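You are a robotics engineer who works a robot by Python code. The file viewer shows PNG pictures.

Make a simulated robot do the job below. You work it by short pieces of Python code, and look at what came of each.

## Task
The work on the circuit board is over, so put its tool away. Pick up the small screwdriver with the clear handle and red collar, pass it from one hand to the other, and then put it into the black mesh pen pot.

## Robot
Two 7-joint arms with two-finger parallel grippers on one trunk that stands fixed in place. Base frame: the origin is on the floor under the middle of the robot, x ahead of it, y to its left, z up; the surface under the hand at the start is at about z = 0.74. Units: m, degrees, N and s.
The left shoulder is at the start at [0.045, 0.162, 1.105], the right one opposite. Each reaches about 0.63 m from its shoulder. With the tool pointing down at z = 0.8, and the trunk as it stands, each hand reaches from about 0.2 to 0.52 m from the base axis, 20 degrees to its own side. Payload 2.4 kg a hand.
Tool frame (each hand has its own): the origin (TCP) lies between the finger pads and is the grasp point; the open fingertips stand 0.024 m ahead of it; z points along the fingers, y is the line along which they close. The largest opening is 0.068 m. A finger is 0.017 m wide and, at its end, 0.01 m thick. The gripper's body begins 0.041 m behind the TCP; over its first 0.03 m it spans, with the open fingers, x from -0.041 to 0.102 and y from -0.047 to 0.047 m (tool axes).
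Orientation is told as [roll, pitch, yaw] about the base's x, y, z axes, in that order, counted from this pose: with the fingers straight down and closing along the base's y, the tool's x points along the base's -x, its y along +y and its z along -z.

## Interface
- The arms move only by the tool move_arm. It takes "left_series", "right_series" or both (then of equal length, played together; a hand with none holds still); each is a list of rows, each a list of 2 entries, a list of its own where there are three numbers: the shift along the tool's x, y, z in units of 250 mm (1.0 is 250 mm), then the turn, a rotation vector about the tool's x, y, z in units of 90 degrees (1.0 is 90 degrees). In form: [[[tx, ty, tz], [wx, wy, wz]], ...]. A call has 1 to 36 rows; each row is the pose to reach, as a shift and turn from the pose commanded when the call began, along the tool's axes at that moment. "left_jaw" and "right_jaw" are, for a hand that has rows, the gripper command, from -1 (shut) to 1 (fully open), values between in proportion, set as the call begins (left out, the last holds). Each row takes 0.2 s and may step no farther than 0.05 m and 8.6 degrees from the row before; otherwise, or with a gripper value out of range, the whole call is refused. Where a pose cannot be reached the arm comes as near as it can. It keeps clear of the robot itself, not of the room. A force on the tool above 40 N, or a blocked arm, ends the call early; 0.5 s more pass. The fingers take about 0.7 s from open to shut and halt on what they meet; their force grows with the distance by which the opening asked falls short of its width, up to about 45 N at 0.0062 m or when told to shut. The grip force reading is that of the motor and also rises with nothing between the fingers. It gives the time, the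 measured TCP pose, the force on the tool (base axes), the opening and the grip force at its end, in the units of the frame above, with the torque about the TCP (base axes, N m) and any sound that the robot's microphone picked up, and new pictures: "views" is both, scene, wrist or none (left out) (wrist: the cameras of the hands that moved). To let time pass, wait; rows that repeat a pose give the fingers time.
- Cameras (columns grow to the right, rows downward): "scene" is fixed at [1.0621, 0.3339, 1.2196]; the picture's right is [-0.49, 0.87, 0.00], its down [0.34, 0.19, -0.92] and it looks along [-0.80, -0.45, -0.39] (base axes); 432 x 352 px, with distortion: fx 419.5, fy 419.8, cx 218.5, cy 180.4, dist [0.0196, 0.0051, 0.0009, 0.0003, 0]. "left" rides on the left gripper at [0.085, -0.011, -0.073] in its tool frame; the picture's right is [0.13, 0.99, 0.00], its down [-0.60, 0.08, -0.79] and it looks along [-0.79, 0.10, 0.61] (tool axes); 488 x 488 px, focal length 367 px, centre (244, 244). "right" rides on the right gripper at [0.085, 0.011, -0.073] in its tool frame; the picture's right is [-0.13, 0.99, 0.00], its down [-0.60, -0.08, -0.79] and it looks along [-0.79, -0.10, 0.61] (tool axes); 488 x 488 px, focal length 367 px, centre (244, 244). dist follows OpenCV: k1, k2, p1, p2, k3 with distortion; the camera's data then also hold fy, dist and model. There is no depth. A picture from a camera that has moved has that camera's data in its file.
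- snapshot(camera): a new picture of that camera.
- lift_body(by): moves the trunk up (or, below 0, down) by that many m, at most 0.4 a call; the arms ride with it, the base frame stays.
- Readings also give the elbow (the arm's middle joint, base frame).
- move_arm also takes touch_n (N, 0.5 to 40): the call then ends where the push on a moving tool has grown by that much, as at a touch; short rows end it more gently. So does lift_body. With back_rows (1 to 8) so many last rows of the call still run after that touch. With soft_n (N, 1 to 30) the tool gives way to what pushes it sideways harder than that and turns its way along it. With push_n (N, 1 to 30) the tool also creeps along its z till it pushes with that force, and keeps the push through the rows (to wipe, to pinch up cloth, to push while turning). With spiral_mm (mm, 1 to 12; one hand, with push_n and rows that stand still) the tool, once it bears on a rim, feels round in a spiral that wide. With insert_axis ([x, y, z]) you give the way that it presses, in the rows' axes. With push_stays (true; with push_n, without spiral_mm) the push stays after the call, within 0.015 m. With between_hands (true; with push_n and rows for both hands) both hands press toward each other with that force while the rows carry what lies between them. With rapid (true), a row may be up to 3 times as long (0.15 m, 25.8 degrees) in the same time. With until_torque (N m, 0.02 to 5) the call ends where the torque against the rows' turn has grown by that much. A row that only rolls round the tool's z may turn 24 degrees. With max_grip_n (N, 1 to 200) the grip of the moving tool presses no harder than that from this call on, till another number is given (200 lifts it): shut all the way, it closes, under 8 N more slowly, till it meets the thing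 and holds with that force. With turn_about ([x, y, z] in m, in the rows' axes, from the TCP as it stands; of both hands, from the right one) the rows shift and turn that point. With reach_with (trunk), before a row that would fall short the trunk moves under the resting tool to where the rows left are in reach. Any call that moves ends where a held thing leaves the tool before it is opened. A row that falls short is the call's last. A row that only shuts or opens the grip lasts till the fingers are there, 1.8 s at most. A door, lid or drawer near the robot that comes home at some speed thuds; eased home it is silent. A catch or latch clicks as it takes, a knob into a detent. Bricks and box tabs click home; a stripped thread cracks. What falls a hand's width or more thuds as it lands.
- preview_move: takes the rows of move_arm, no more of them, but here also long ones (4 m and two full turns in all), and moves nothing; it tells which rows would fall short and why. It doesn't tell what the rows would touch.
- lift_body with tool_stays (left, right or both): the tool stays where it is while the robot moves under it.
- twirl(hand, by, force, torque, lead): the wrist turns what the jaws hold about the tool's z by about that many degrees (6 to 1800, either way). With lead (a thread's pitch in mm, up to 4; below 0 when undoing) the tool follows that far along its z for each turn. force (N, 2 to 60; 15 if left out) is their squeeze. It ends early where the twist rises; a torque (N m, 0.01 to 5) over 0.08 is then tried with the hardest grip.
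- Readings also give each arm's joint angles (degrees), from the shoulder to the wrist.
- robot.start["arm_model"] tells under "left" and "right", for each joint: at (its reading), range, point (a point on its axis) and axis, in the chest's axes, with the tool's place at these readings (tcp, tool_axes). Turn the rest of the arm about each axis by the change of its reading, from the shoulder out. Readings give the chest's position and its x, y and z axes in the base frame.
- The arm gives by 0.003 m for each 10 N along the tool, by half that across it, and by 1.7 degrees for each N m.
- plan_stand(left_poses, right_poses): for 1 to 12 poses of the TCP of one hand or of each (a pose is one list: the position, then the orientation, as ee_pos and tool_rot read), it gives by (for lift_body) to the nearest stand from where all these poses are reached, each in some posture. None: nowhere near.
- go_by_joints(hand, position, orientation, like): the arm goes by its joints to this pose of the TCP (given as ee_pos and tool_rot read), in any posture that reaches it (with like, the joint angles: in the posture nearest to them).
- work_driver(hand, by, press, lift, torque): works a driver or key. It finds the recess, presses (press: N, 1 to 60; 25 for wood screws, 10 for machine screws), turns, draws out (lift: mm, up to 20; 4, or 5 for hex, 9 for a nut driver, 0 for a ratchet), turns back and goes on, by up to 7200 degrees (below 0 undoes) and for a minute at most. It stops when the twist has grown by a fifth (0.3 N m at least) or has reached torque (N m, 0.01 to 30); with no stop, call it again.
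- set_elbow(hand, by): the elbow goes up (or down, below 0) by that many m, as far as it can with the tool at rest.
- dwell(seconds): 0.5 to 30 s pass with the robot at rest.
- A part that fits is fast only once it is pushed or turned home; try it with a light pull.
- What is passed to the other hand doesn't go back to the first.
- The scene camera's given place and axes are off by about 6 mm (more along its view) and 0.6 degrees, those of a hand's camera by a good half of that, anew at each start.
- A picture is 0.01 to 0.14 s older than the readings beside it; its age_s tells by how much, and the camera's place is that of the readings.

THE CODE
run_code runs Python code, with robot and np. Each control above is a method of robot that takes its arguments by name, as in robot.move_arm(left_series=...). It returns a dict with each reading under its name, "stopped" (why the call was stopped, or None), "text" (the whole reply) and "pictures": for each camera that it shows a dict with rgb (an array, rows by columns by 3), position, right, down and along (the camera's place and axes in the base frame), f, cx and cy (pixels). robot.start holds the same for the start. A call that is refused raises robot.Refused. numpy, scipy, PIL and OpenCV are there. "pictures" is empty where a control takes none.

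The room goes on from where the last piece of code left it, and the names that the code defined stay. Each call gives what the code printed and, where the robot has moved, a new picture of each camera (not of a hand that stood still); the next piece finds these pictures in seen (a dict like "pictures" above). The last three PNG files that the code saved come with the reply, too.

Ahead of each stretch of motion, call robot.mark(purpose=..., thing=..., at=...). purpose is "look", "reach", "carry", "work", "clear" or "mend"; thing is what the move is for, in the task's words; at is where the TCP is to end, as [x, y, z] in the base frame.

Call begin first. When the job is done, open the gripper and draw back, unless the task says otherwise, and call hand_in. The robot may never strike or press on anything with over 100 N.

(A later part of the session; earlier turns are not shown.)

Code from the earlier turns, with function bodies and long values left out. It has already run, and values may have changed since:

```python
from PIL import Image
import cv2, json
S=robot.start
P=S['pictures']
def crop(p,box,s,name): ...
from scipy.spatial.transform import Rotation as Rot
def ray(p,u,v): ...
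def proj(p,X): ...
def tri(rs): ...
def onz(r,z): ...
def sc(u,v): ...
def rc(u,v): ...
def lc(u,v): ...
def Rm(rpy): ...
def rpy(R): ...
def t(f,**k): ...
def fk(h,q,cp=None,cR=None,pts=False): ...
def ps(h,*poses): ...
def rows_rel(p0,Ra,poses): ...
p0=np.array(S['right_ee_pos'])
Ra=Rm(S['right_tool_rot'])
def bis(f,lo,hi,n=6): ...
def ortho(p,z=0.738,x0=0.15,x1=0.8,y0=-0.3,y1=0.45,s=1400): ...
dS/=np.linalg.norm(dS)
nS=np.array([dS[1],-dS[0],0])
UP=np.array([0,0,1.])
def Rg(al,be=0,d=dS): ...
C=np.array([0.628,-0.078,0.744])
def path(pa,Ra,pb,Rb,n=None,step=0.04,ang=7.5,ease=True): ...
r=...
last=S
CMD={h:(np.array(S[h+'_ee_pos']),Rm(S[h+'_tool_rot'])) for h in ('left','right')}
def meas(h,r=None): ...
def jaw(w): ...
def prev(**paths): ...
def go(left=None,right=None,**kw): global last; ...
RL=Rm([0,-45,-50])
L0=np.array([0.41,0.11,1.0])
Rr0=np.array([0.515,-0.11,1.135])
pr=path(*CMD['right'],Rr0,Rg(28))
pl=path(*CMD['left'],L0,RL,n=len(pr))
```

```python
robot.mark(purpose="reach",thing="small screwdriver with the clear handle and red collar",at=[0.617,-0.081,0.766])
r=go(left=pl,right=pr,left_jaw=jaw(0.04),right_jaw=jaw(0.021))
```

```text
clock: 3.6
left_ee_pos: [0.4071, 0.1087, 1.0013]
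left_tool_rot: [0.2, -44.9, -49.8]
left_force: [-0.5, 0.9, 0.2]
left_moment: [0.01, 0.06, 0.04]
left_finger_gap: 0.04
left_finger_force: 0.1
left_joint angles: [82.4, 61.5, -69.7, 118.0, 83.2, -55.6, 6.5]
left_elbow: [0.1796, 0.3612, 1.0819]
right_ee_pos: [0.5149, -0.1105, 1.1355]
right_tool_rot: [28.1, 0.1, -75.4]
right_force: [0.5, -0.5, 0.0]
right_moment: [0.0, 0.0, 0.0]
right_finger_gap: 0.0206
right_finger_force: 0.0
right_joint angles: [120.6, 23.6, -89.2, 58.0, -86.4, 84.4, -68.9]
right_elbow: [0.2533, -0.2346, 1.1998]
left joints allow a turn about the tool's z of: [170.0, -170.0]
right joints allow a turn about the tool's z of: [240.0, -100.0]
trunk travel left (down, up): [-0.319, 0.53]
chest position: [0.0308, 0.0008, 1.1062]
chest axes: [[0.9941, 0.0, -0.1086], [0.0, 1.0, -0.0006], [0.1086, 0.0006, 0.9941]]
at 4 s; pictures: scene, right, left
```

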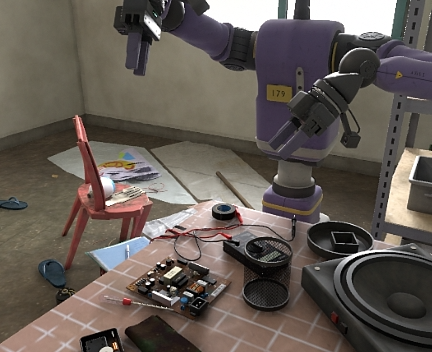

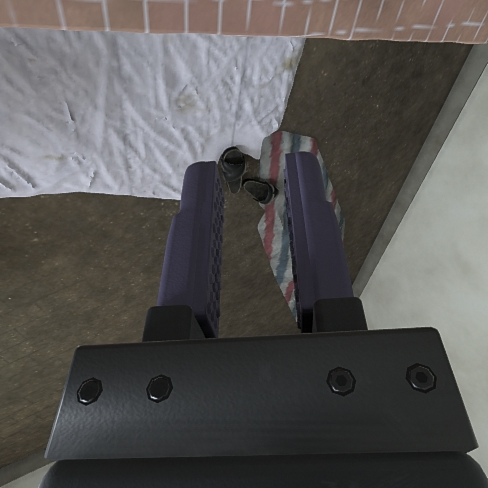

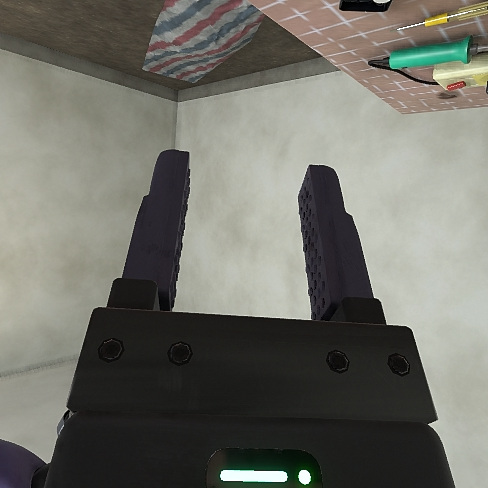

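```python
P1=dict(seen)
robot.mark(purpose="reach",thing="small screwdriver with the clear handle and red collar",at=[0.617,-0.081,0.766])
last=robot.lift_body(by=-0.30,tool_stays="left"); print(last['text'])
for h in CMD: CMD[h]=meas(h)
```

```text
clock: 8.5
left_ee_pos: [0.4075, 0.1078, 1.0006]
left_tool_rot: [0.2, -44.9, -49.8]
left_force: [-0.2, -0.9, 0.1]
left_moment: [0.04, 0.03, 0.01]
left_finger_gap: 0.04
left_finger_force: 0.0
left_joint angles: [144.2, 36.3, -50.1, 79.0, 106.2, -105.2, 11.4]
left_elbow: [0.2691, 0.2882, 0.9254]
right_ee_pos: [0.5126, -0.1116, 0.8348]
right_tool_rot: [28.0, 0.0, -75.4]
right_force: [-0.4, -1.2, 0.3]
right_moment: [0.0, 0.0, -0.02]
right_finger_gap: 0.0206
right_finger_force: 0.1
right_joint angles: [128.3, 34.3, -70.4, 85.5, -95.4, 97.7, -53.5]
right_elbow: [0.3061, -0.2762, 0.8706]
trunk travel left (down, up): [-0.019, 0.83]
chest position: [0.0947, -0.0004, 0.8054]
chest axes: [[0.9298, -0.0001, -0.368], [0.0, 1.0, -0.0002], [0.368, 0.0002, 0.9298]]
at 9 s; pictures: scene, right
```

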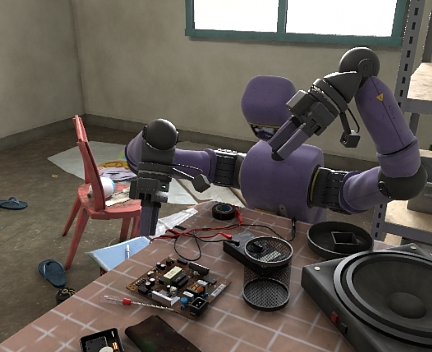

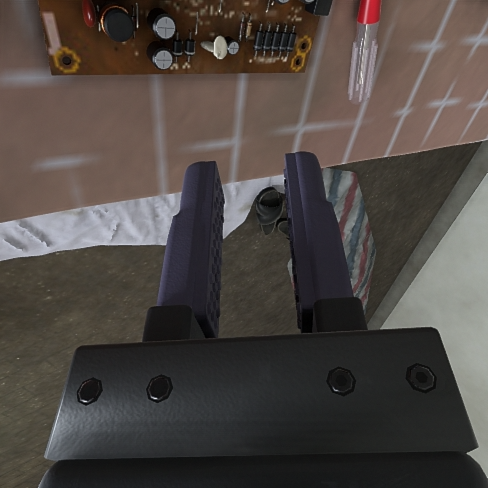

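```python
P2=dict(seen)
crop(P2['right'],(280,0,420,120),9,'a.png')
def reachok(al,be=0,C_=None):
    C_=C if C_ is None else C_
    R=Rg(al,be); g=C_-0.0225*R[:,2]; pre=g-0.03*R[:,2]-0.01*nS
    p=path(*CMD['right'],pre,R)+path(pre,R,g,R)
    return robot.preview_move(right_series=rows_rel(*CMD['right'],p))['text']
for al in (22,24,25,26,28): print(al,reachok(al))
cp=np.array(last['chest position']);cR=np.array(last['chest axes']).T
tp,tR,J=fk('right',last['right_joint angles'],cp,cR,True);print(tp,J[1],meas('right')[0]-tp)
for al in (22,24,26,28):
    R=Rg(al);print(al,[round(np.linalg.norm(C-(0.0225+0.166+b)*R[:,2]-J[1]-(meas('right')[0]-tp)),4) for b in (0,0.015,0.03)])
```

```text
22 right hand would fall short: row 6 (row 6: the arm is stretched; short by 0.018 m and 0.0 degrees; no clear posture reaches the last pose from here; it does with the tool turned by [4.0, -15.0, 0.0] degrees about the base axes; with reach_with the robot looks for a place from which the rows are in reach)
24 every row is in reach
25 every row is in reach
26 every row is in reach
28 every row is in reach
[ 0.50671674 -0.1127932   0.8386558 ] [ 0.1074545  -0.16290142  0.80016907] [ 0.00588326  0.0011932  -0.0038558 ]
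22 [np.float64(0.4675), np.float64(0.466), np.float64(0.465)]
24 [np.float64(0.461), np.float64(0.459), np.float64(0.4574)]
26 [np.float64(0.4546), np.float64(0.452), np.float64(0.4499)]
28 [np.float64(0.4482), np.float64(0.445), np.float64(0.4424)]
at 9 s; pictures: scene, a.png
```

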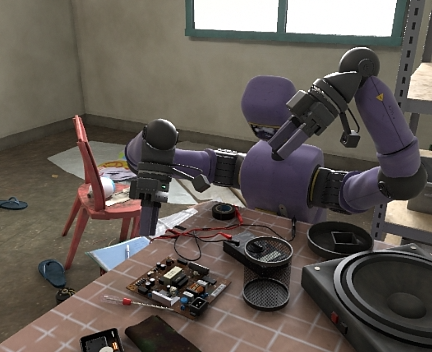

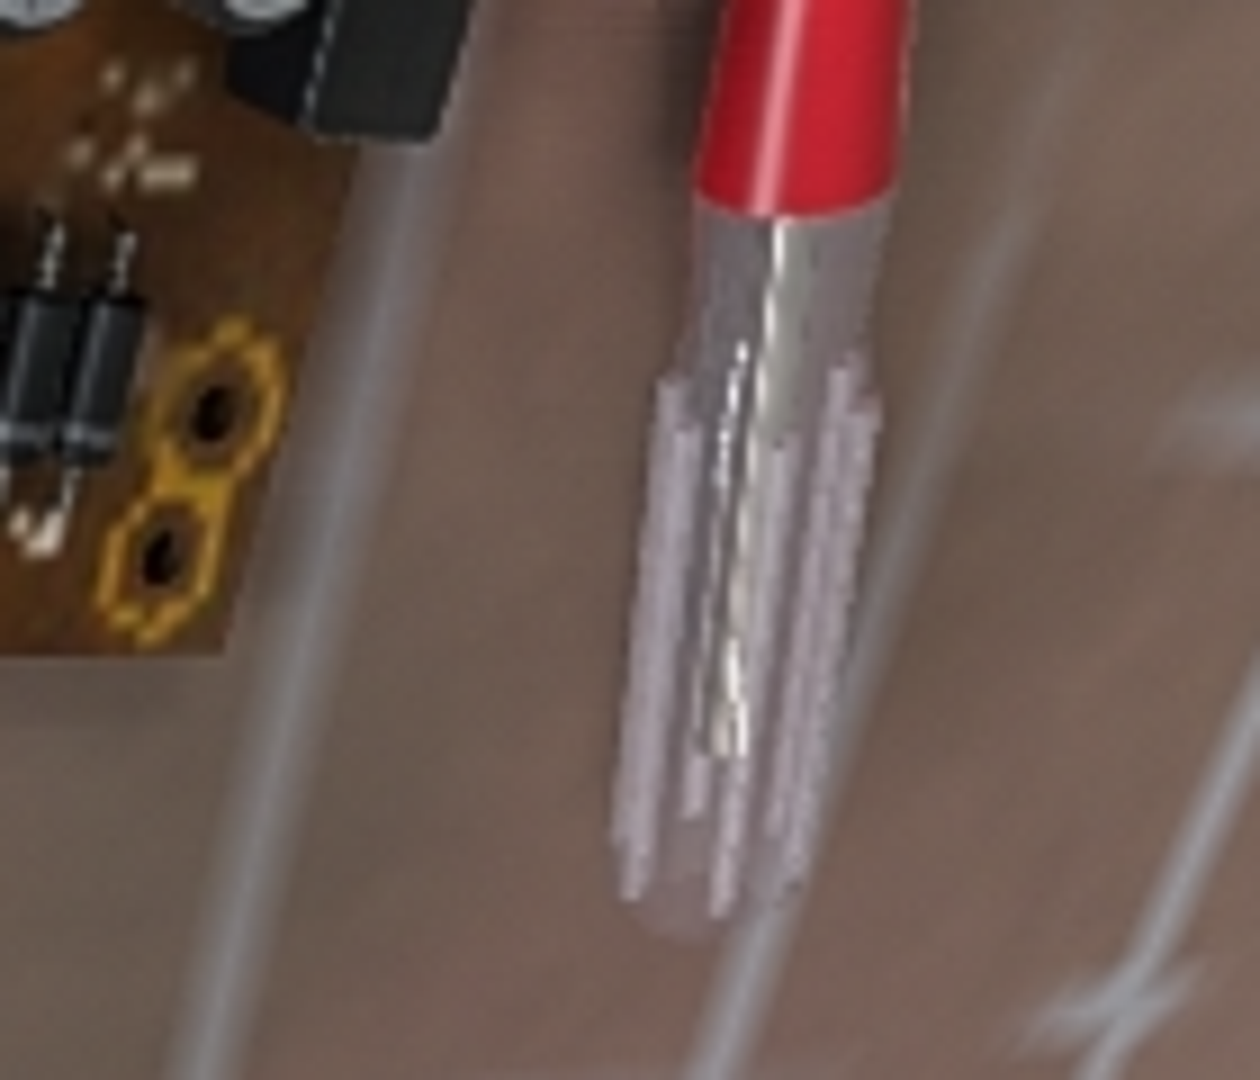

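```python
def r2(u,v): return ray(P2['right'],280+u/9-.5,v/9-.5)
def r0(u,v): return ray(P['right'],245+u/12-.5,115+v/12-.5)
print('board corner',tri([r2(223,655),r0(265,160)]))
print('hole1',tri([r2(160,558),r0(315,118)]),'hole2',tri([r2(212,412),r0(370,122)]))
print('hole far',tri([ray(P2['right'],67,60),rc(208,230)]))
print('collar back',tri([r2(795,188),r0(472,368)]))
print('end',tri([r2(700,895),r0(150,485)]))
print('ribs',tri([r2(768,405),r0(382,398)]))
for z in (0.74,0.743,0.746): print(onz(r2(795,188),z),onz(r2(700,895),z),onz(r2(818,5),z))
d=(np.array([0.631,-0.083,0.743])-P2['right']['position'])@P2['right']['along'];print('collar dia',200/9/366.7*d*0.95)
d=(np.array([0.635,-0.1,0.743])-P2['right']['position'])@P2['right']['along'];print('handle dia',220/9/366.7*d*0.95)
```

```text
board corner (array([ 0.5933, -0.1069,  0.748 ]), [0.0014, 0.0014])
hole1 (array([ 0.5871, -0.1007,  0.749 ]), [0.001, 0.001]) hole2 (array([ 0.5904, -0.0942,  0.7466]), [0.0012, 0.0012])
hole far (array([ 0.482 , -0.0932,  0.7437]), [0.0009, 0.0009])
collar back (array([ 0.6236, -0.0834,  0.7517]), [0.0013, 0.0013])
end (array([ 0.6364, -0.1253,  0.7505]), [0.0004, 0.0004])
ribs (array([ 0.627 , -0.0948,  0.7513]), [0.0013, 0.0013])
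[ 0.6372 -0.0865  0.74  ] [ 0.6484 -0.1313  0.74  ] [ 0.6347 -0.0771  0.74  ]
[ 0.6341 -0.0856  0.743 ] [ 0.6451 -0.1296  0.743 ] [ 0.6317 -0.0764  0.743 ]
[ 0.6311 -0.0847  0.746 ] [ 0.6418 -0.1279  0.746 ] [ 0.6287 -0.0756  0.746 ]
collar dia 0.011017248128957975
handle dia 0.012983229706390327
at 9 s; pictures: none, as the robot has not moved
```

```python
dS=np.array([-0.245,0.97,0]);dS/=np.linalg.norm(dS);nS=np.array([dS[1],-dS[0],0])
C=np.array([0.628,-0.0795,0.7465])
RG=Rg(25.5,0,dS)
g=C-0.0225*RG[:,2]+0.002*RG[:,1]; pre=g-0.027*RG[:,2]
print(g,pre)
robot.mark(purpose="reach",thing="small screwdriver with the clear handle and red collar",at=[float(a) for a in g])
r=go(right=path(*CMD['right'],pre,RG,step=0.025))
```

```text
[ 0.62035864 -0.08143003  0.76766919] [ 0.60908877 -0.08427655  0.79203899]
clock: 10.3
left_ee_pos: [0.4083, 0.1073, 1.0014]
left_tool_rot: [0.2, -45.0, -50.3]
left_force: [0.0, 0.0, -0.5]
left_moment: [-0.01, 0.0, -0.01]
left_finger_gap: 0.04
left_finger_force: 0.1
left_joint angles: [144.2, 36.2, -50.0, 78.8, 106.4, -105.3, 11.0]
left_elbow: [0.2713, 0.2893, 0.9247]
right_ee_pos: [0.6104, -0.0838, 0.7929]
right_tool_rot: [25.6, 0.0, -75.7]
right_force: [0.0, -0.7, 1.3]
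right_moment: [0.03, 0.01, 0.02]
right_finger_gap: 0.0206
right_finger_force: 0.0
right_joint angles: [126.1, 7.9, -75.3, 33.2, -101.1, 86.0, -78.9]
right_elbow: [0.3381, -0.1691, 0.8639]
right joints allow a turn about the tool's z of: [250.0, -90.0]
trunk travel left (down, up): [-0.019, 0.83]
chest position: [0.0951, -0.0001, 0.8053]
chest axes: [[0.9296, -0.0002, -0.3685], [0.0, 1.0, -0.0007], [0.3685, 0.0006, 0.9296]]
at 10 s; pictures: scene, right
```

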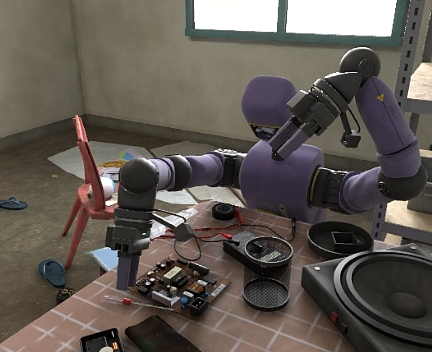

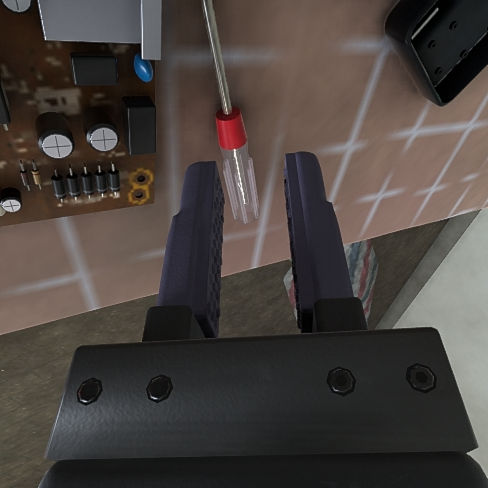

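```python
P3=dict(seen); p3,R3=meas('right')
def overlay(p,box,s,name,pts):
    im=np.array(Image.fromarray(p['rgb']).crop(box).resize(((box[2]-box[0])*s,(box[3]-box[1])*s),Image.BICUBIC))
    im=(255*(im/255.)**0.75).astype('u1')
    for X in pts:
        u,v=proj(p,X);cv2.circle(im,(int((u+.5-box[0])*s),int((v+.5-box[1])*s)),3,(0,255,0),-1)
    Image.fromarray(im).save(name)
tips=[p3+R3@np.array([x,y,0.024]) for x in (-.0085,.0085) for y in (-.0103,.0103,-.0203,.0203)]
overlay(P3['right'],(110,40,350,240),6,'a.png',tips+[C])
crop(P3['scene'],(85,230,205,330),10,'b.png')
```

```text
at 10 s; pictures: a.png, b.png
```

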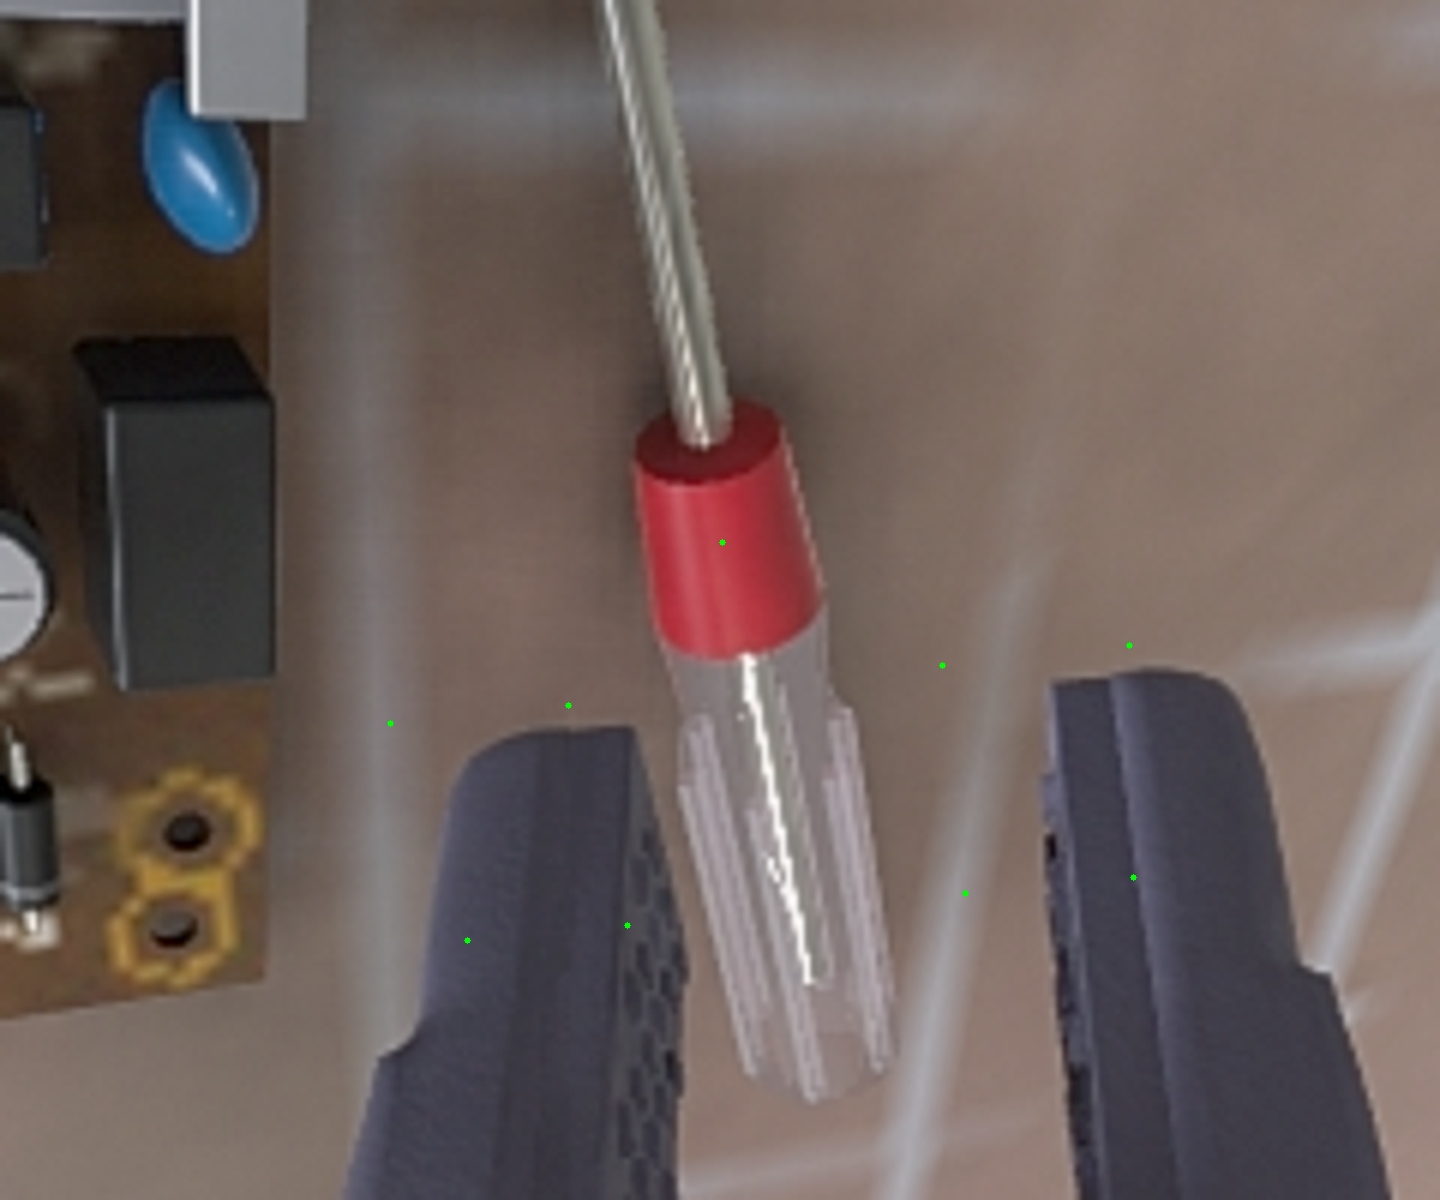

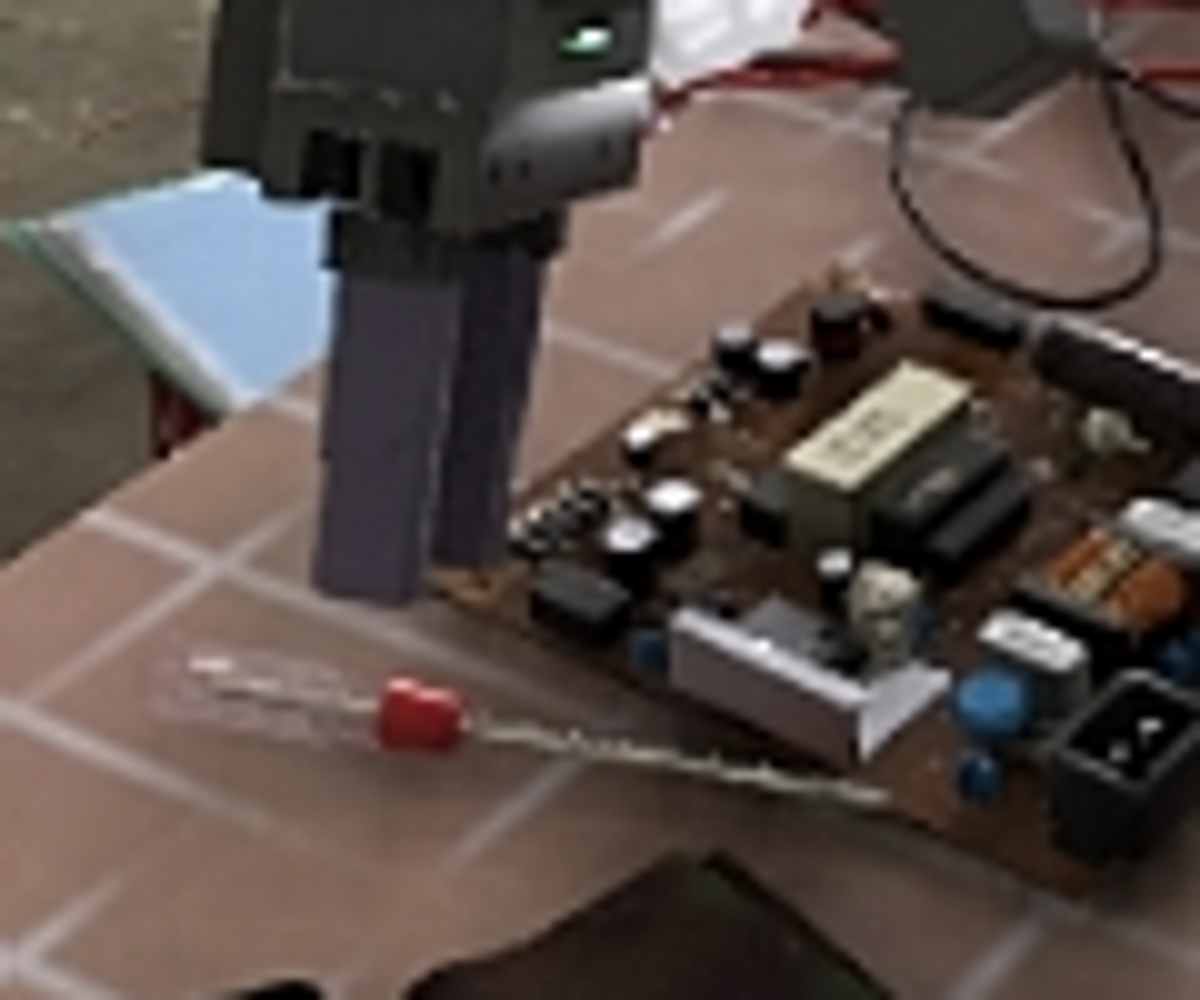

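```python
from scipy.optimize import least_squares
def cp_(o,s): return lambda u,v:(o[0]+u/s-.5,o[1]+v/s-.5)
a0=cp_((245,115),12);a0b=cp_((230,0),5);a0c=cp_((20,130),3);a2=cp_((280,0),9);a3=cp_((110,40),6);al_=cp_((0,0),5);as_=cp_((80,190),5);as3=cp_((85,230),10)
def corr(p,c):  # c: shift (cam axes, m), rotvec (cam axes, rad)
    A=np.stack([p['right'],p['down'],p['along']],1);B=A@Rot.from_rotvec(c[3:]).as_matrix()
    q=dict(p);q.update(position=p['position']+A@c[:3],right=B[:,0],down=B[:,1],along=B[:,2]);return q
V={'r0':(P['right'],0),'r2':(P2['right'],0),'r3':(P3['right'],0),'l0':(P['left'],1),'s':(P['scene'],2)}
F={'corner':dict(r0=a0(265,160),r2=a2(223,655),r3=a3(265,979),s=as_(230,489)),
 'h1':dict(r0=a0(315,118),r2=a2(160,558),r3=a3(174,928)),
 'h2':dict(r0=a0(370,122),r2=a2(212,412),r3=a3(187,832)),
 'hfar':dict(r0=a0b(208,230),r2=(67,60)),
 'cback':dict(r0=a0(472,368),r2=a2(795,188),r3=a3(740,612),l0=al_(90,581),s=as3(380,708)),
 'cfront':dict(r0=a0(568,336),r3=a3(708,440),l0=al_(148,576),s=as3(458,722)),
 'end':dict(r0=a0(150,485),r2=a2(700,895),r3=a3(822,1055)),
 'blue':dict(r0=a0(722,128),r3=a3(201,167),l0=al_(186,478),s=as_(350,526)),
 'cap1':dict(r0=a0b(321,560),r3=(57,144),l0=al_(58,369),s=as_(360,450)),
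 'cap2':dict(r0=a0b(322,604),r3=(103,138),l0=al_(79,425),s=as_(341,468)),
 'corner2':dict(s=as_(757,457),r0=a0b(831,172),l0=al_(582,18)),
 'tip':dict(s=as_(470,598),r0=a0b(574,635),l0=al_(444,540)),
 'wheel':dict(s=as_(132,803),r0=a0b(459,982),l0=al_(427,937))}
names=list(F)
X0=np.array([tri([ray(V[k][0],*uv) for k,uv in F[n].items()])[0] for n in names])
pS,RS=meas('right',S)
fing=[('r3',p3,R3,.0206,1,-1,a3(631,727)),('r3',p3,R3,.0206,1,1,a3(1052,683)),('r3',p3,R3,.0206,-1,-1,a3(689,972)),
 ('r0',pS,RS,.068,1,-1,a0c(372,114)),('r0',pS,RS,.068,-1,-1,a0c(418,213)),('r0',pS,RS,.068,1,1,a0c(1024,48)),('r0',pS,RS,.068,-1,1,a0c(1006,160)),
 ('l0',*meas('left',S),.0682,1,-1,al_(737,738)),('l0',*meas('left',S),.0682,1,1,(348,169))]
def res(x):
    c=x[:18].reshape(3,6);dl,w,zt=x[18:21];dv=x[21:30].reshape(3,3);X=x[30:].reshape(-1,3)
    cams={k:corr(p,c[i]) for k,(p,i) in V.items()};o=[]
    off={'r0':dv[0],'r2':dv[1],'l0':dv[2]}
    for n,Xn in zip(names,X):
        for k,uv in F[n].items(): o+=list((proj(cams[k],Xn+off.get(k,0))-uv)/(2 if n=='end' else 0.7))
    for k,p,R,gp,sx,sy,uv in fing: o+=list((proj(cams[k],p+R@np.array([sx*w,sy*(gp/2+dl),zt]))-uv)/0.7)
    o+=list((proj(cams['s'],p3+R3@np.array([0,0.018,0.023]))-as3(362,602))/1.0)
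    o+=list((c[:2,:3]/.0035).ravel())+list((c[:2,3:]/.006).ravel())+list(c[2,:3]/.007)+list(c[2,3:]/.011)+[dl/.002,(w-.0085)/.0005,(zt-.024)/.0005]+list(dv.ravel()/.001)
    return np.array(o)
x0=np.r_[np.zeros(18),0,.0085,.024,np.zeros(9),X0.ravel()]
sol=least_squares(res,x0,x_scale=0.003);x=sol.x;CC=x[:18].reshape(3,6)
print(np.sqrt(np.mean(sol.fun**2)),CC.round(4),x[18:30].round(4))
XF=dict(zip(names,x[30:].reshape(-1,3)))
for n in names: print(n,XF[n].round(4),(R3.T@(XF[n]-p3)).round(4))
c3=corr(P3['right'],CC[0])
for z in (0.743,0.745,0.747): print((R3.T@(onz(ray(c3,*a3(627,0)),z)-p3)).round(4))
```

```text
1.0400753225543893 [[-0.0053 -0.0023  0.0034 -0.0008  0.0127  0.0006]
 [ 0.0011  0.0003 -0.0052  0.0021 -0.0005 -0.0024]
 [ 0.0065 -0.0001  0.0024  0.0012  0.0103  0.0007]] [ 0.0007  0.0085  0.0238 -0.0001  0.0005 -0.0003 -0.0004 -0.0008  0.0001
  0.      0.0004  0.0001]
corner [ 0.594  -0.1066  0.744 ] [-0.018  -0.0406  0.0348]
h1 [ 0.5885 -0.101   0.7437] [-0.0112 -0.0442  0.0333]
h2 [ 0.59   -0.0937  0.7438] [-0.0045 -0.0412  0.0347]
hfar [ 0.4817 -0.0931  0.7428] [ 0.0228 -0.1361 -0.0097]
cback [ 0.6262 -0.0833  0.7459] [-0.0034 -0.0064  0.0491]
cfront [ 0.6228 -0.0709  0.7461] [ 0.0095 -0.0065  0.0488]
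end [ 0.6373 -0.1251  0.7458] [-0.0467 -0.006   0.0494]
blue [ 0.5938 -0.0525  0.7476] [ 0.0345 -0.0271  0.0373]
cap1 [ 0.5659 -0.0684  0.755 ] [ 0.0259 -0.0518  0.0172]
cap2 [ 0.5783 -0.068   0.756 ] [ 0.0232 -0.0405  0.0215]
corner2 [0.4859 0.0518 0.7436] [ 0.1621 -0.0999  0.0068]
tip [0.6033 0.0038 0.7466] [ 0.0867 -0.0067  0.0482]
wheel [ 0.7304 -0.0241  0.7554] [0.0282 0.102  0.0905]
[ 0.0333 -0.0071  0.0519]
[ 0.0342 -0.0068  0.0499]
[ 0.0351 -0.0066  0.0478]
at 10 s; pictures: none, as the robot has not moved
```

```python
pc,Rc=CMD['right']
offs=[(0.0005,-0.002,0.003),(0.001,-0.004,0.009),(0.001,-0.004,0.014),(0.001,-0.004,0.018),(0.001,-0.004,0.0205)]+[(0.001,-0.004,z) for z in np.arange(0.022,0.0301,0.001)]
pp=[(pc+Rc@np.array(o),Rc) for o in offs]
robot.mark(purpose="reach",thing="small screwdriver with the clear handle and red collar",at=[float(a) for a in p3+R3@np.array([.001,-.004,.025])])
r=go(right=pp,touch_n=3)
print((R3.T@(meas('right')[0]-p3)).round(4))
```

```text
clock: 12.8
left_ee_pos: [0.4085, 0.1074, 1.0011]
left_tool_rot: [0.1, -45.0, -50.2]
left_force: [0.1, 0.2, 0.7]
left_moment: [-0.02, 0.01, -0.01]
left_finger_gap: 0.04
left_finger_force: 0.0
left_joint angles: [144.1, 36.2, -50.0, 78.8, 106.4, -105.3, 11.0]
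left_elbow: [0.2713, 0.2893, 0.9247]
right_ee_pos: [0.6165, -0.0812, 0.7711]
right_tool_rot: [25.6, 0.0, -75.7]
right_force: [-0.2, -0.3, 1.5]
right_moment: [0.0, 0.01, -0.03]
right_finger_gap: 0.0204
right_finger_force: 0.0
right_joint angles: [123.3, 8.0, -76.0, 34.3, -101.8, 83.2, -78.1]
right_elbow: [0.3379, -0.172, 0.8565]
right joints allow a turn about the tool's z of: [250.0, -90.0]
trunk travel left (down, up): [-0.02, 0.83]
chest position: [0.0952, 0.0, 0.8053]
chest axes: [[0.9296, -0.0002, -0.3686], [-0.0001, 1.0, -0.0008], [0.3686, 0.0007, 0.9296]]
stopped in row 10 (right hand): the force on the tool changed by as much as was asked; the commanded pose now lies on the row's line, as far along as the tool got
[ 0.001  -0.0035  0.0225]
at 13 s; pictures: scene, right
```

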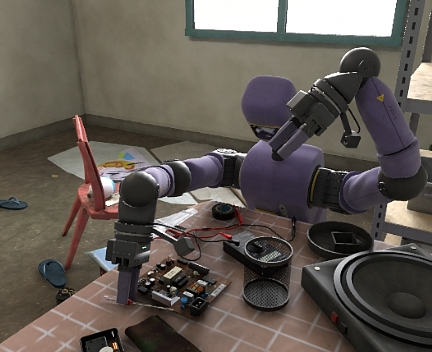

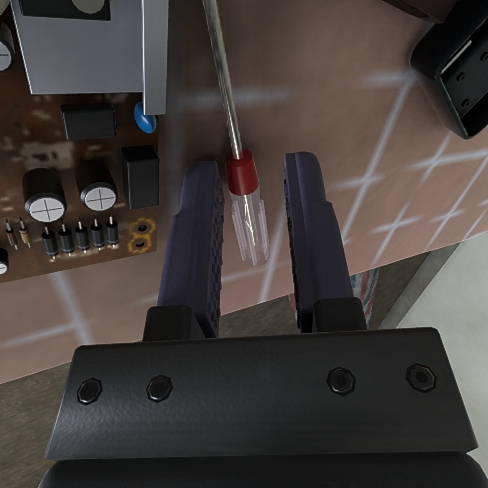

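```python
P4=dict(seen);p4,R4=meas('right');c4=corr(P4['right'],CC[0])
tips=[p4+R4@np.array([x,y,0.0238]) for x in (-.0085,.0085) for y in (-.011,.011,-.021,.021)]
overlay(c4,(150,110,350,280),7,'a.png',tips+[XF[n] for n in ('cback','cfront','end')])
for n in ('cback','cfront','end'): print((R4.T@(XF[n]-p4)).round(4))
print([ (p4+R4@np.array([0,y,.024])).round(4) for y in (-.0203,-.0103)])
crop(P4['scene'],(85,250,185,330),12,'b.png')
```

```text
[-0.0045 -0.0029  0.0266]
[ 0.0085 -0.003   0.0263]
[-0.0477 -0.0025  0.0269]
[array([ 0.6088, -0.0832,  0.7407]), array([ 0.6175, -0.0809,  0.745 ])]
at 13 s; pictures: a.png, b.png
```

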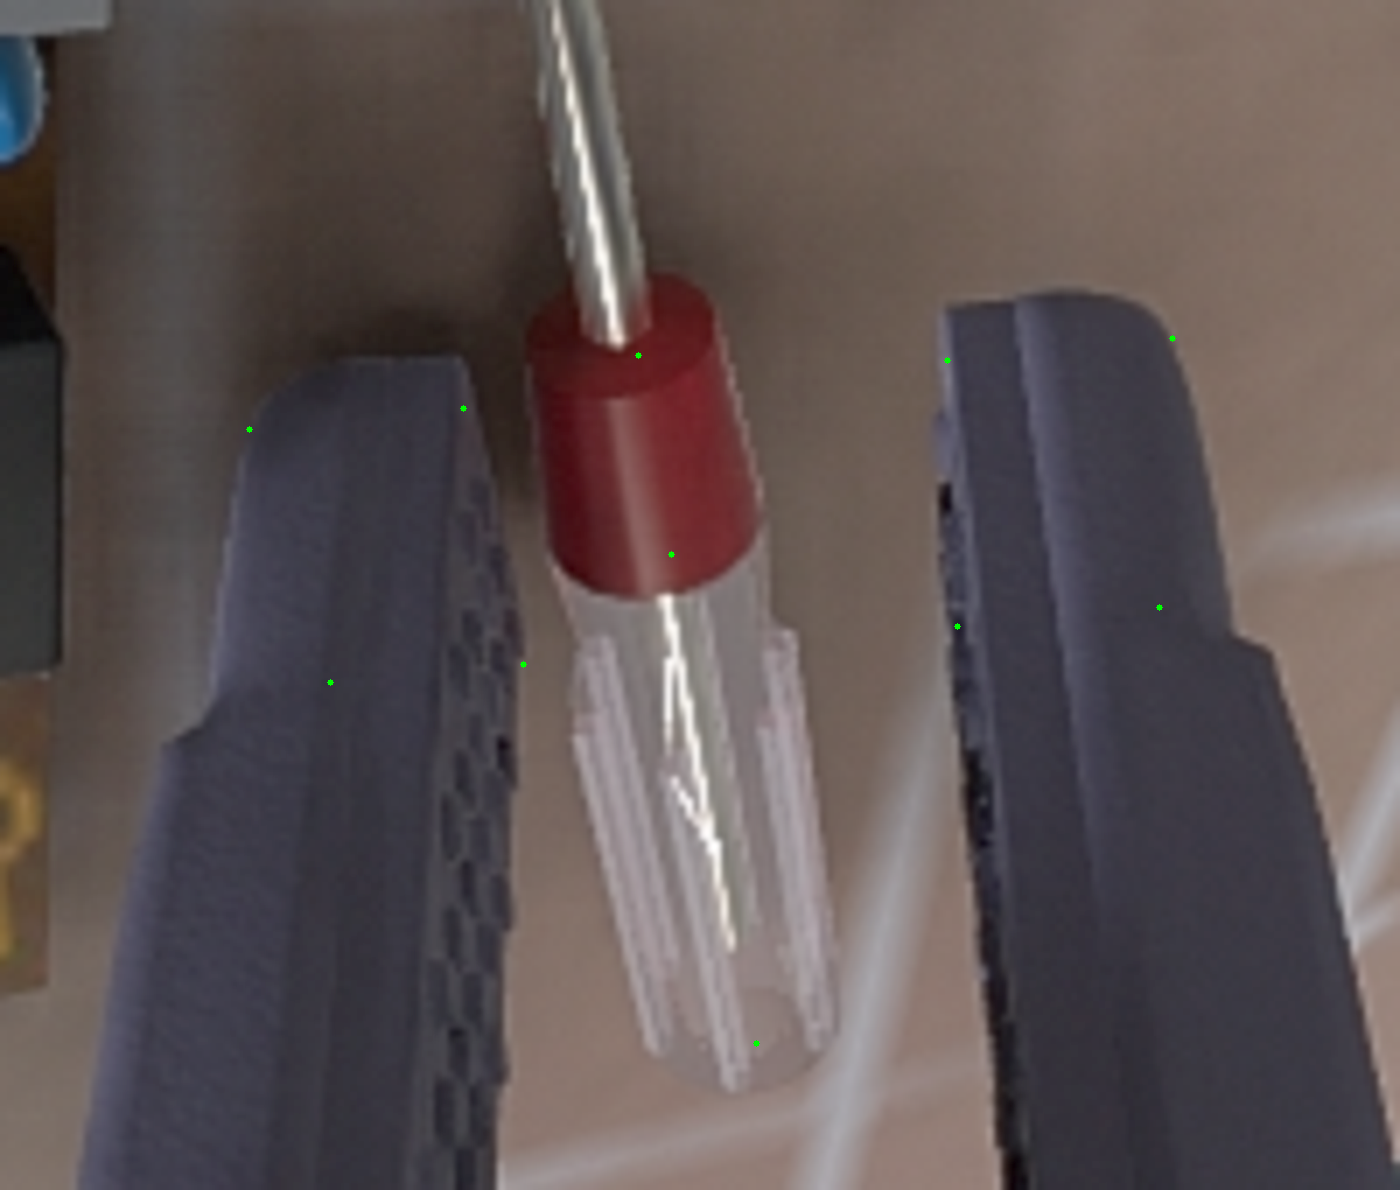

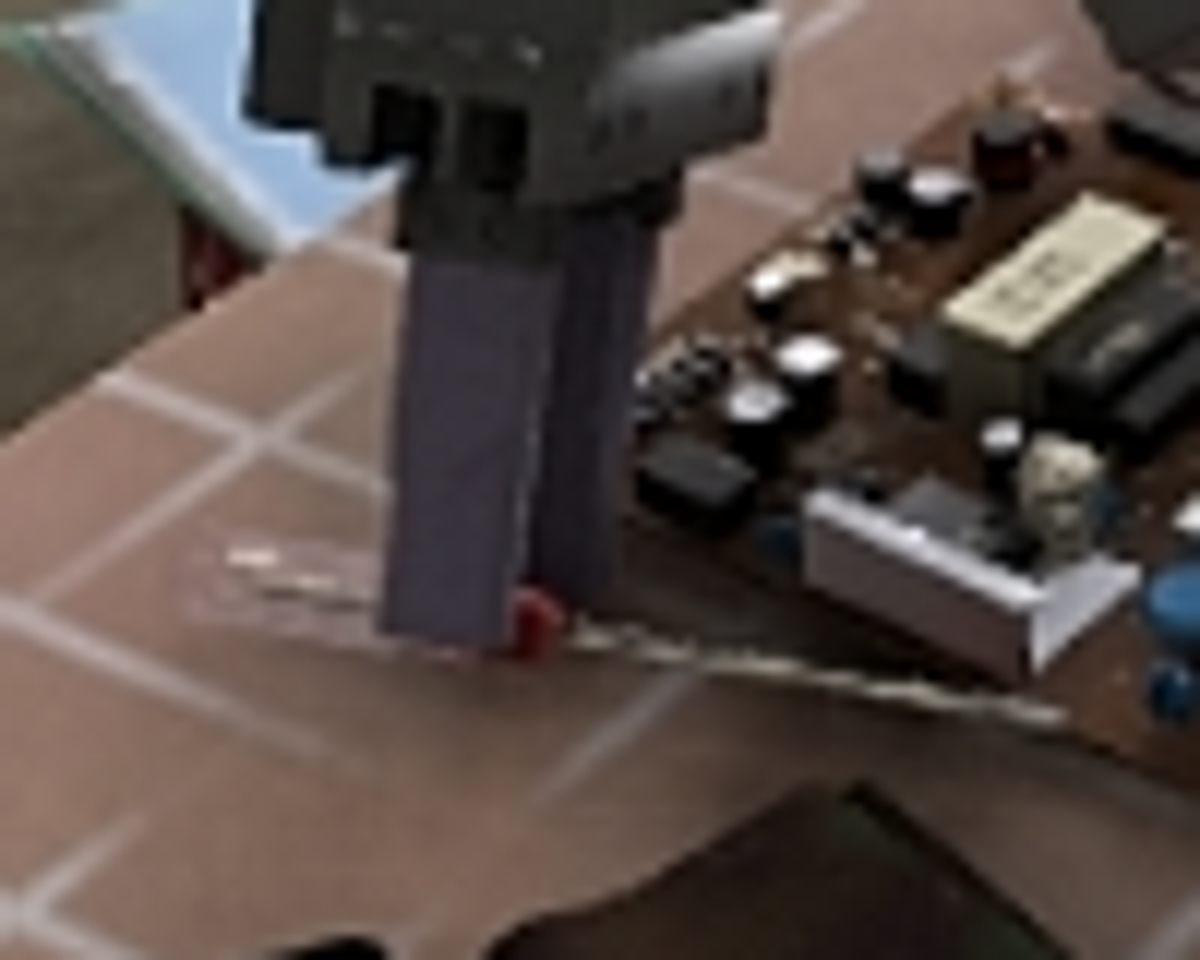

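```python
for Pn,p,R in ((P,pS,RS),(P3,p3,R3),(P4,p4,R4)):
    c=Pn['right'];print((R.T@(c['position']-p)).round(4),(R.T@c['along']).round(4),(R.T@c['right']).round(4))
s=robot.snapshot(camera='right');print(s['text']);c=s['pictures']['right'];print(c['position'],P4['right']['position'])
cams={k:corr(p,CC[i]) for k,(p,i) in V.items()}
for k,p,R,gp,sx,sy,uv in fing: print(k,(proj(cams[k],p+R@np.array([sx*.0085,sy*(gp/2+.0007),.0238]))-uv).round(1))
```

```text
[ 0.0845  0.0113 -0.0737] [-0.7871 -0.1025  0.6082] [-1.293e-01  9.916e-01 -2.000e-04]
[ 0.0846  0.0127 -0.0722] [-0.7872 -0.1019  0.6082] [-0.1293  0.9916 -0.0012]
[ 0.0857  0.0119 -0.0707] [-0.7867 -0.1014  0.609 ] [-1.282e-01  9.918e-01 -2.000e-04]
taken
[ 0.5761 -0.0031  0.84  ] [ 0.5761 -0.0031  0.84  ]
r3 [-2.   1.4]
r3 [-3.2  1.8]
r3 [-2.8 -2.2]
r0 [ 2.6 -1.7]
r0 [2.7 1.3]
r0 [ 1.9 -1.7]
r0 [1.2 1. ]
l0 [-0.1  0.2]
l0 [ 0.2 -0.3]
at 13 s; pictures: none, as the robot has not moved
```

```python
A0=np.stack([P['right'][k] for k in ('right','down','along')],1); MR={'right':RS.T@A0,'left':meas('left',S)[1].T@np.stack([P['left'][k] for k in ('right','down','along')],1)}
MT={'right':np.array([.085,.011,-.073]),'left':np.array([.085,-.011,-.073])}
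def toolof(h,c):
    A=np.stack([c[k] for k in ('right','down','along')],1);R=Rot.from_matrix(A@MR[h].T).as_matrix();return c['position']-R@MT[h],R
a4=cp_((150,110),7)
V['r4']=(P4['right'],0)
for n,uv in dict(cback=a4(657,537),cfront=a4(622,334),end=a4(745,1035),cap1=(46,209),cap2=(100,199),blue=(145,117),h1=(140,243.5),h2=(142,227.5),corner=(157,251.5)).items(): F[n]['r4']=uv
fing=[(k,*toolof('left' if k=='l0' else 'right',V[k][0]),gp,sx,sy,uv) for k,p,R,gp,sx,sy,uv in fing]
def res(x):
    c=x[:18].reshape(3,6);dl,w,zt=x[18:21];dv=x[21:36].reshape(5,3);X=x[36:].reshape(-1,3)
    cams={k:corr(p,c[i]) for k,(p,i) in V.items()};o=[]
    off=dict(zip(('r0','r2','l0','r3','r4'),dv))
    for n,Xn in zip(names,X):
        for k,uv in F[n].items(): o+=list((proj(cams[k],Xn+off.get(k,0))-uv)/(2 if n=='end' else 0.7))
    for k,p,R,gp,sx,sy,uv in fing: o+=list((proj(cams[k],p+R@np.array([sx*w,sy*(gp/2+dl),zt]))-uv)/0.7)
    o+=list((proj(cams['s'],p3+R3@np.array([0,0.018,0.023]))-as3(362,602))/1.5)
    o+=list((c[:2,:3]/.0035).ravel())+list((c[:2,3:]/.006).ravel())+list(c[2,:3]/.007)+list(c[2,3:]/.011)+[dl/.002,(w-.0085)/.0005,(zt-.024)/.0005]+list(dv.ravel()/.0007)
    return np.array(o)
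sol=least_squares(res,np.r_[np.zeros(18),0,.0085,.024,np.zeros(15),X0.ravel()],x_scale=0.003);x=sol.x;CC=x[:18].reshape(3,6)
print(np.sqrt(np.mean(sol.fun**2)),CC.round(4),x[18:36].round(4))
XF=dict(zip(names,x[36:].reshape(-1,3)));p4c,R4c=toolof('right',P4['right']);print(p4c,p4)
for n in ('cback','cfront','end','tip','corner'): print(n,XF[n].round(4),(R4c.T@(XF[n]+x[33:36]-p4c)).round(4))
```

```text
0.7630946784699315 [[-0.0035 -0.0021  0.0031 -0.0011  0.0065  0.0008]
 [-0.0014 -0.0004 -0.0058 -0.0002  0.0025 -0.0012]
 [ 0.0053  0.0008  0.0001  0.0024  0.0106 -0.0007]] [ 0.0009  0.0084  0.0238 -0.     -0.0001 -0.0002  0.0001 -0.0005  0.0003
 -0.0001  0.      0.0001  0.0003  0.0001  0.     -0.0001  0.0005 -0.0004]
[ 0.61816592 -0.08003999  0.76939054] [ 0.6165 -0.0812  0.7711]
cback [ 0.6272 -0.0843  0.7451] [-0.0059 -0.0037  0.0256]
cfront [ 0.624  -0.0717  0.7451] [ 0.0071 -0.0036  0.0256]
end [ 0.638  -0.1262  0.7454] [-0.0492 -0.0035  0.0253]
tip [0.6041 0.0031 0.746 ] [ 0.0846 -0.0038  0.0245]
corner [ 0.5947 -0.1076  0.7436] [-0.0203 -0.038   0.0109]
at 13 s; pictures: none, as the robot has not moved
```

```python
CMD['right']=(p4c,RG);pc,Rc=CMD['right']
offs=[(0,-0.002,0.0004),(0,-0.0037,0.0009),(0,-0.0037,0.0009),(0,-0.0037,0.0009)]
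robot.mark(purpose="reach",thing="small screwdriver with the clear handle and red collar",at=[float(a) for a in pc+Rc@np.array(offs[-1])])
r=go(right=[(pc+Rc@np.array(o),Rc) for o in offs],touch_n=14,views='wrist')
c5=r['pictures']['right'];p5,R5=toolof('right',c5);print(p5,(R5.T@(XF['cback']-p5)).round(4))
overlay(corr(c5,CC[0]),(150,110,350,280),7,'a.png',[XF[n] for n in ('cback','cfront','end')])
```

```text
clock: 13.8
left_ee_pos: [0.4086, 0.1077, 1.001]
left_tool_rot: [0.1, -45.0, -50.2]
left_force: [-0.1, 0.1, 0.1]
left_mean force: [-0.07, 0.33, -0.03]
left_moment: [0.02, 0.02, 0.04]
left_finger_gap: 0.04
left_finger_force: 0.1
left_joint angles: [144.1, 36.3, -50.0, 78.9, 106.4, -105.3, 11.1]
left_elbow: [0.2697, 0.2891, 0.9243]
right_ee_pos: [0.6148, -0.081, 0.7711]
right_tool_rot: [26.0, 0.0, -75.7]
right_force: [5.0, 2.1, 5.3]
right_mean force: [5.89, 1.72, 6.12]
right_moment: [0.06, -0.14, 0.04]
right_finger_gap: 0.0196
right_finger_force: 0.0
right_joint angles: [122.9, 9.9, -76.0, 38.2, -102.0, 83.2, -76.2]
right_elbow: [0.3428, -0.176, 0.8536]
right joints allow a turn about the tool's z of: [250.0, -90.0]
trunk travel left (down, up): [-0.02, 0.83]
chest position: [0.0948, 0.0005, 0.8053]
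chest axes: [[0.9296, -0.0002, -0.3687], [-0.0002, 1.0, -0.0011], [0.3687, 0.0011, 0.9296]]
[ 0.61613441 -0.08125127  0.77015441] [-0.0057 -0.002   0.0269]
at 14 s; pictures: scene, a.png
```

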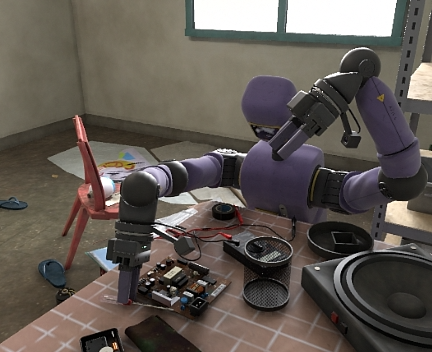

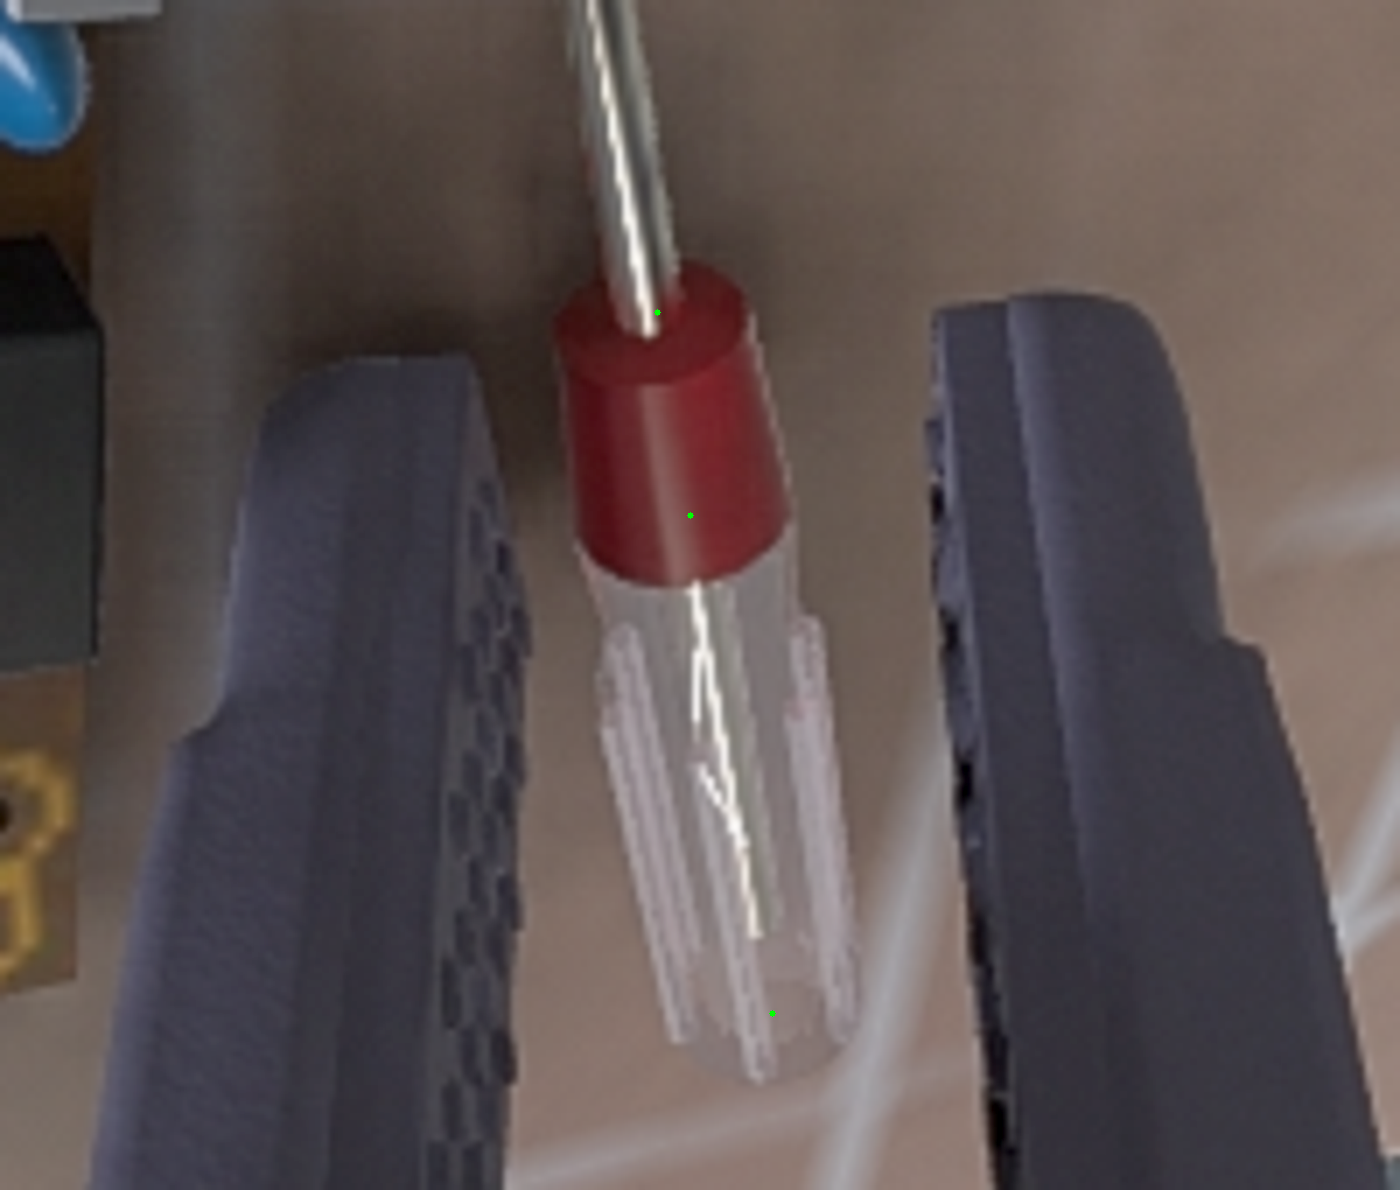

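```python
pc,Rc=CMD['right']
offs=[(0,0,0.0002),(0,0,0.0004),(0,0,0.0006),(0,0,0.0006),(0,0,0.0006)]
r=go(right=[(pc+Rc@np.array(o),Rc) for o in offs],right_jaw=-1,max_grip_n=7.5,views='wrist')
c6=r['pictures']['right'];p6,R6=toolof('right',c6);print(p6,(R6.T@(XF['cback']-p6)).round(4))
overlay(corr(c6,CC[0]),(150,110,350,280),7,'a.png',[XF[n] for n in ('cback','cfront','end')])
```

```text
clock: 15.8
left_ee_pos: [0.4084, 0.1073, 1.0012]
left_tool_rot: [0.1, -45.0, -50.2]
left_force: [0.3, 0.0, -1.3]
left_mean force: [0.01, 0.32, -0.1]
left_moment: [-0.01, 0.01, 0.01]
left_finger_gap: 0.04
left_finger_force: 0.1
left_joint angles: [144.1, 36.2, -50.0, 78.8, 106.4, -105.3, 11.0]
left_elbow: [0.2695, 0.2888, 0.923]
right_ee_pos: [0.6139, -0.082, 0.769]
right_tool_rot: [25.7, -0.3, -75.8]
right_force: [-0.6, -0.9, 2.1]
right_mean force: [-0.55, -0.9, 2.19]
right_moment: [-0.02, -0.06, 0.02]
right_finger_gap: 0.0113
right_finger_force: 5.5
right_joint angles: [122.6, 10.2, -76.2, 39.2, -102.1, 83.5, -75.6]
right_elbow: [0.3425, -0.1819, 0.8558]
right joints allow a turn about the tool's z of: [250.0, -90.0]
trunk travel left (down, up): [-0.02, 0.83]
chest position: [0.0946, -0.0002, 0.8067]
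chest axes: [[0.9298, -0.0002, -0.3681], [0.0, 1.0, -0.0007], [0.3681, 0.0006, 0.9298]]
[ 0.61338434 -0.08033523  0.76892463] [-0.0072  0.0009  0.0269]
at 16 s; pictures: scene, right, a.png
```

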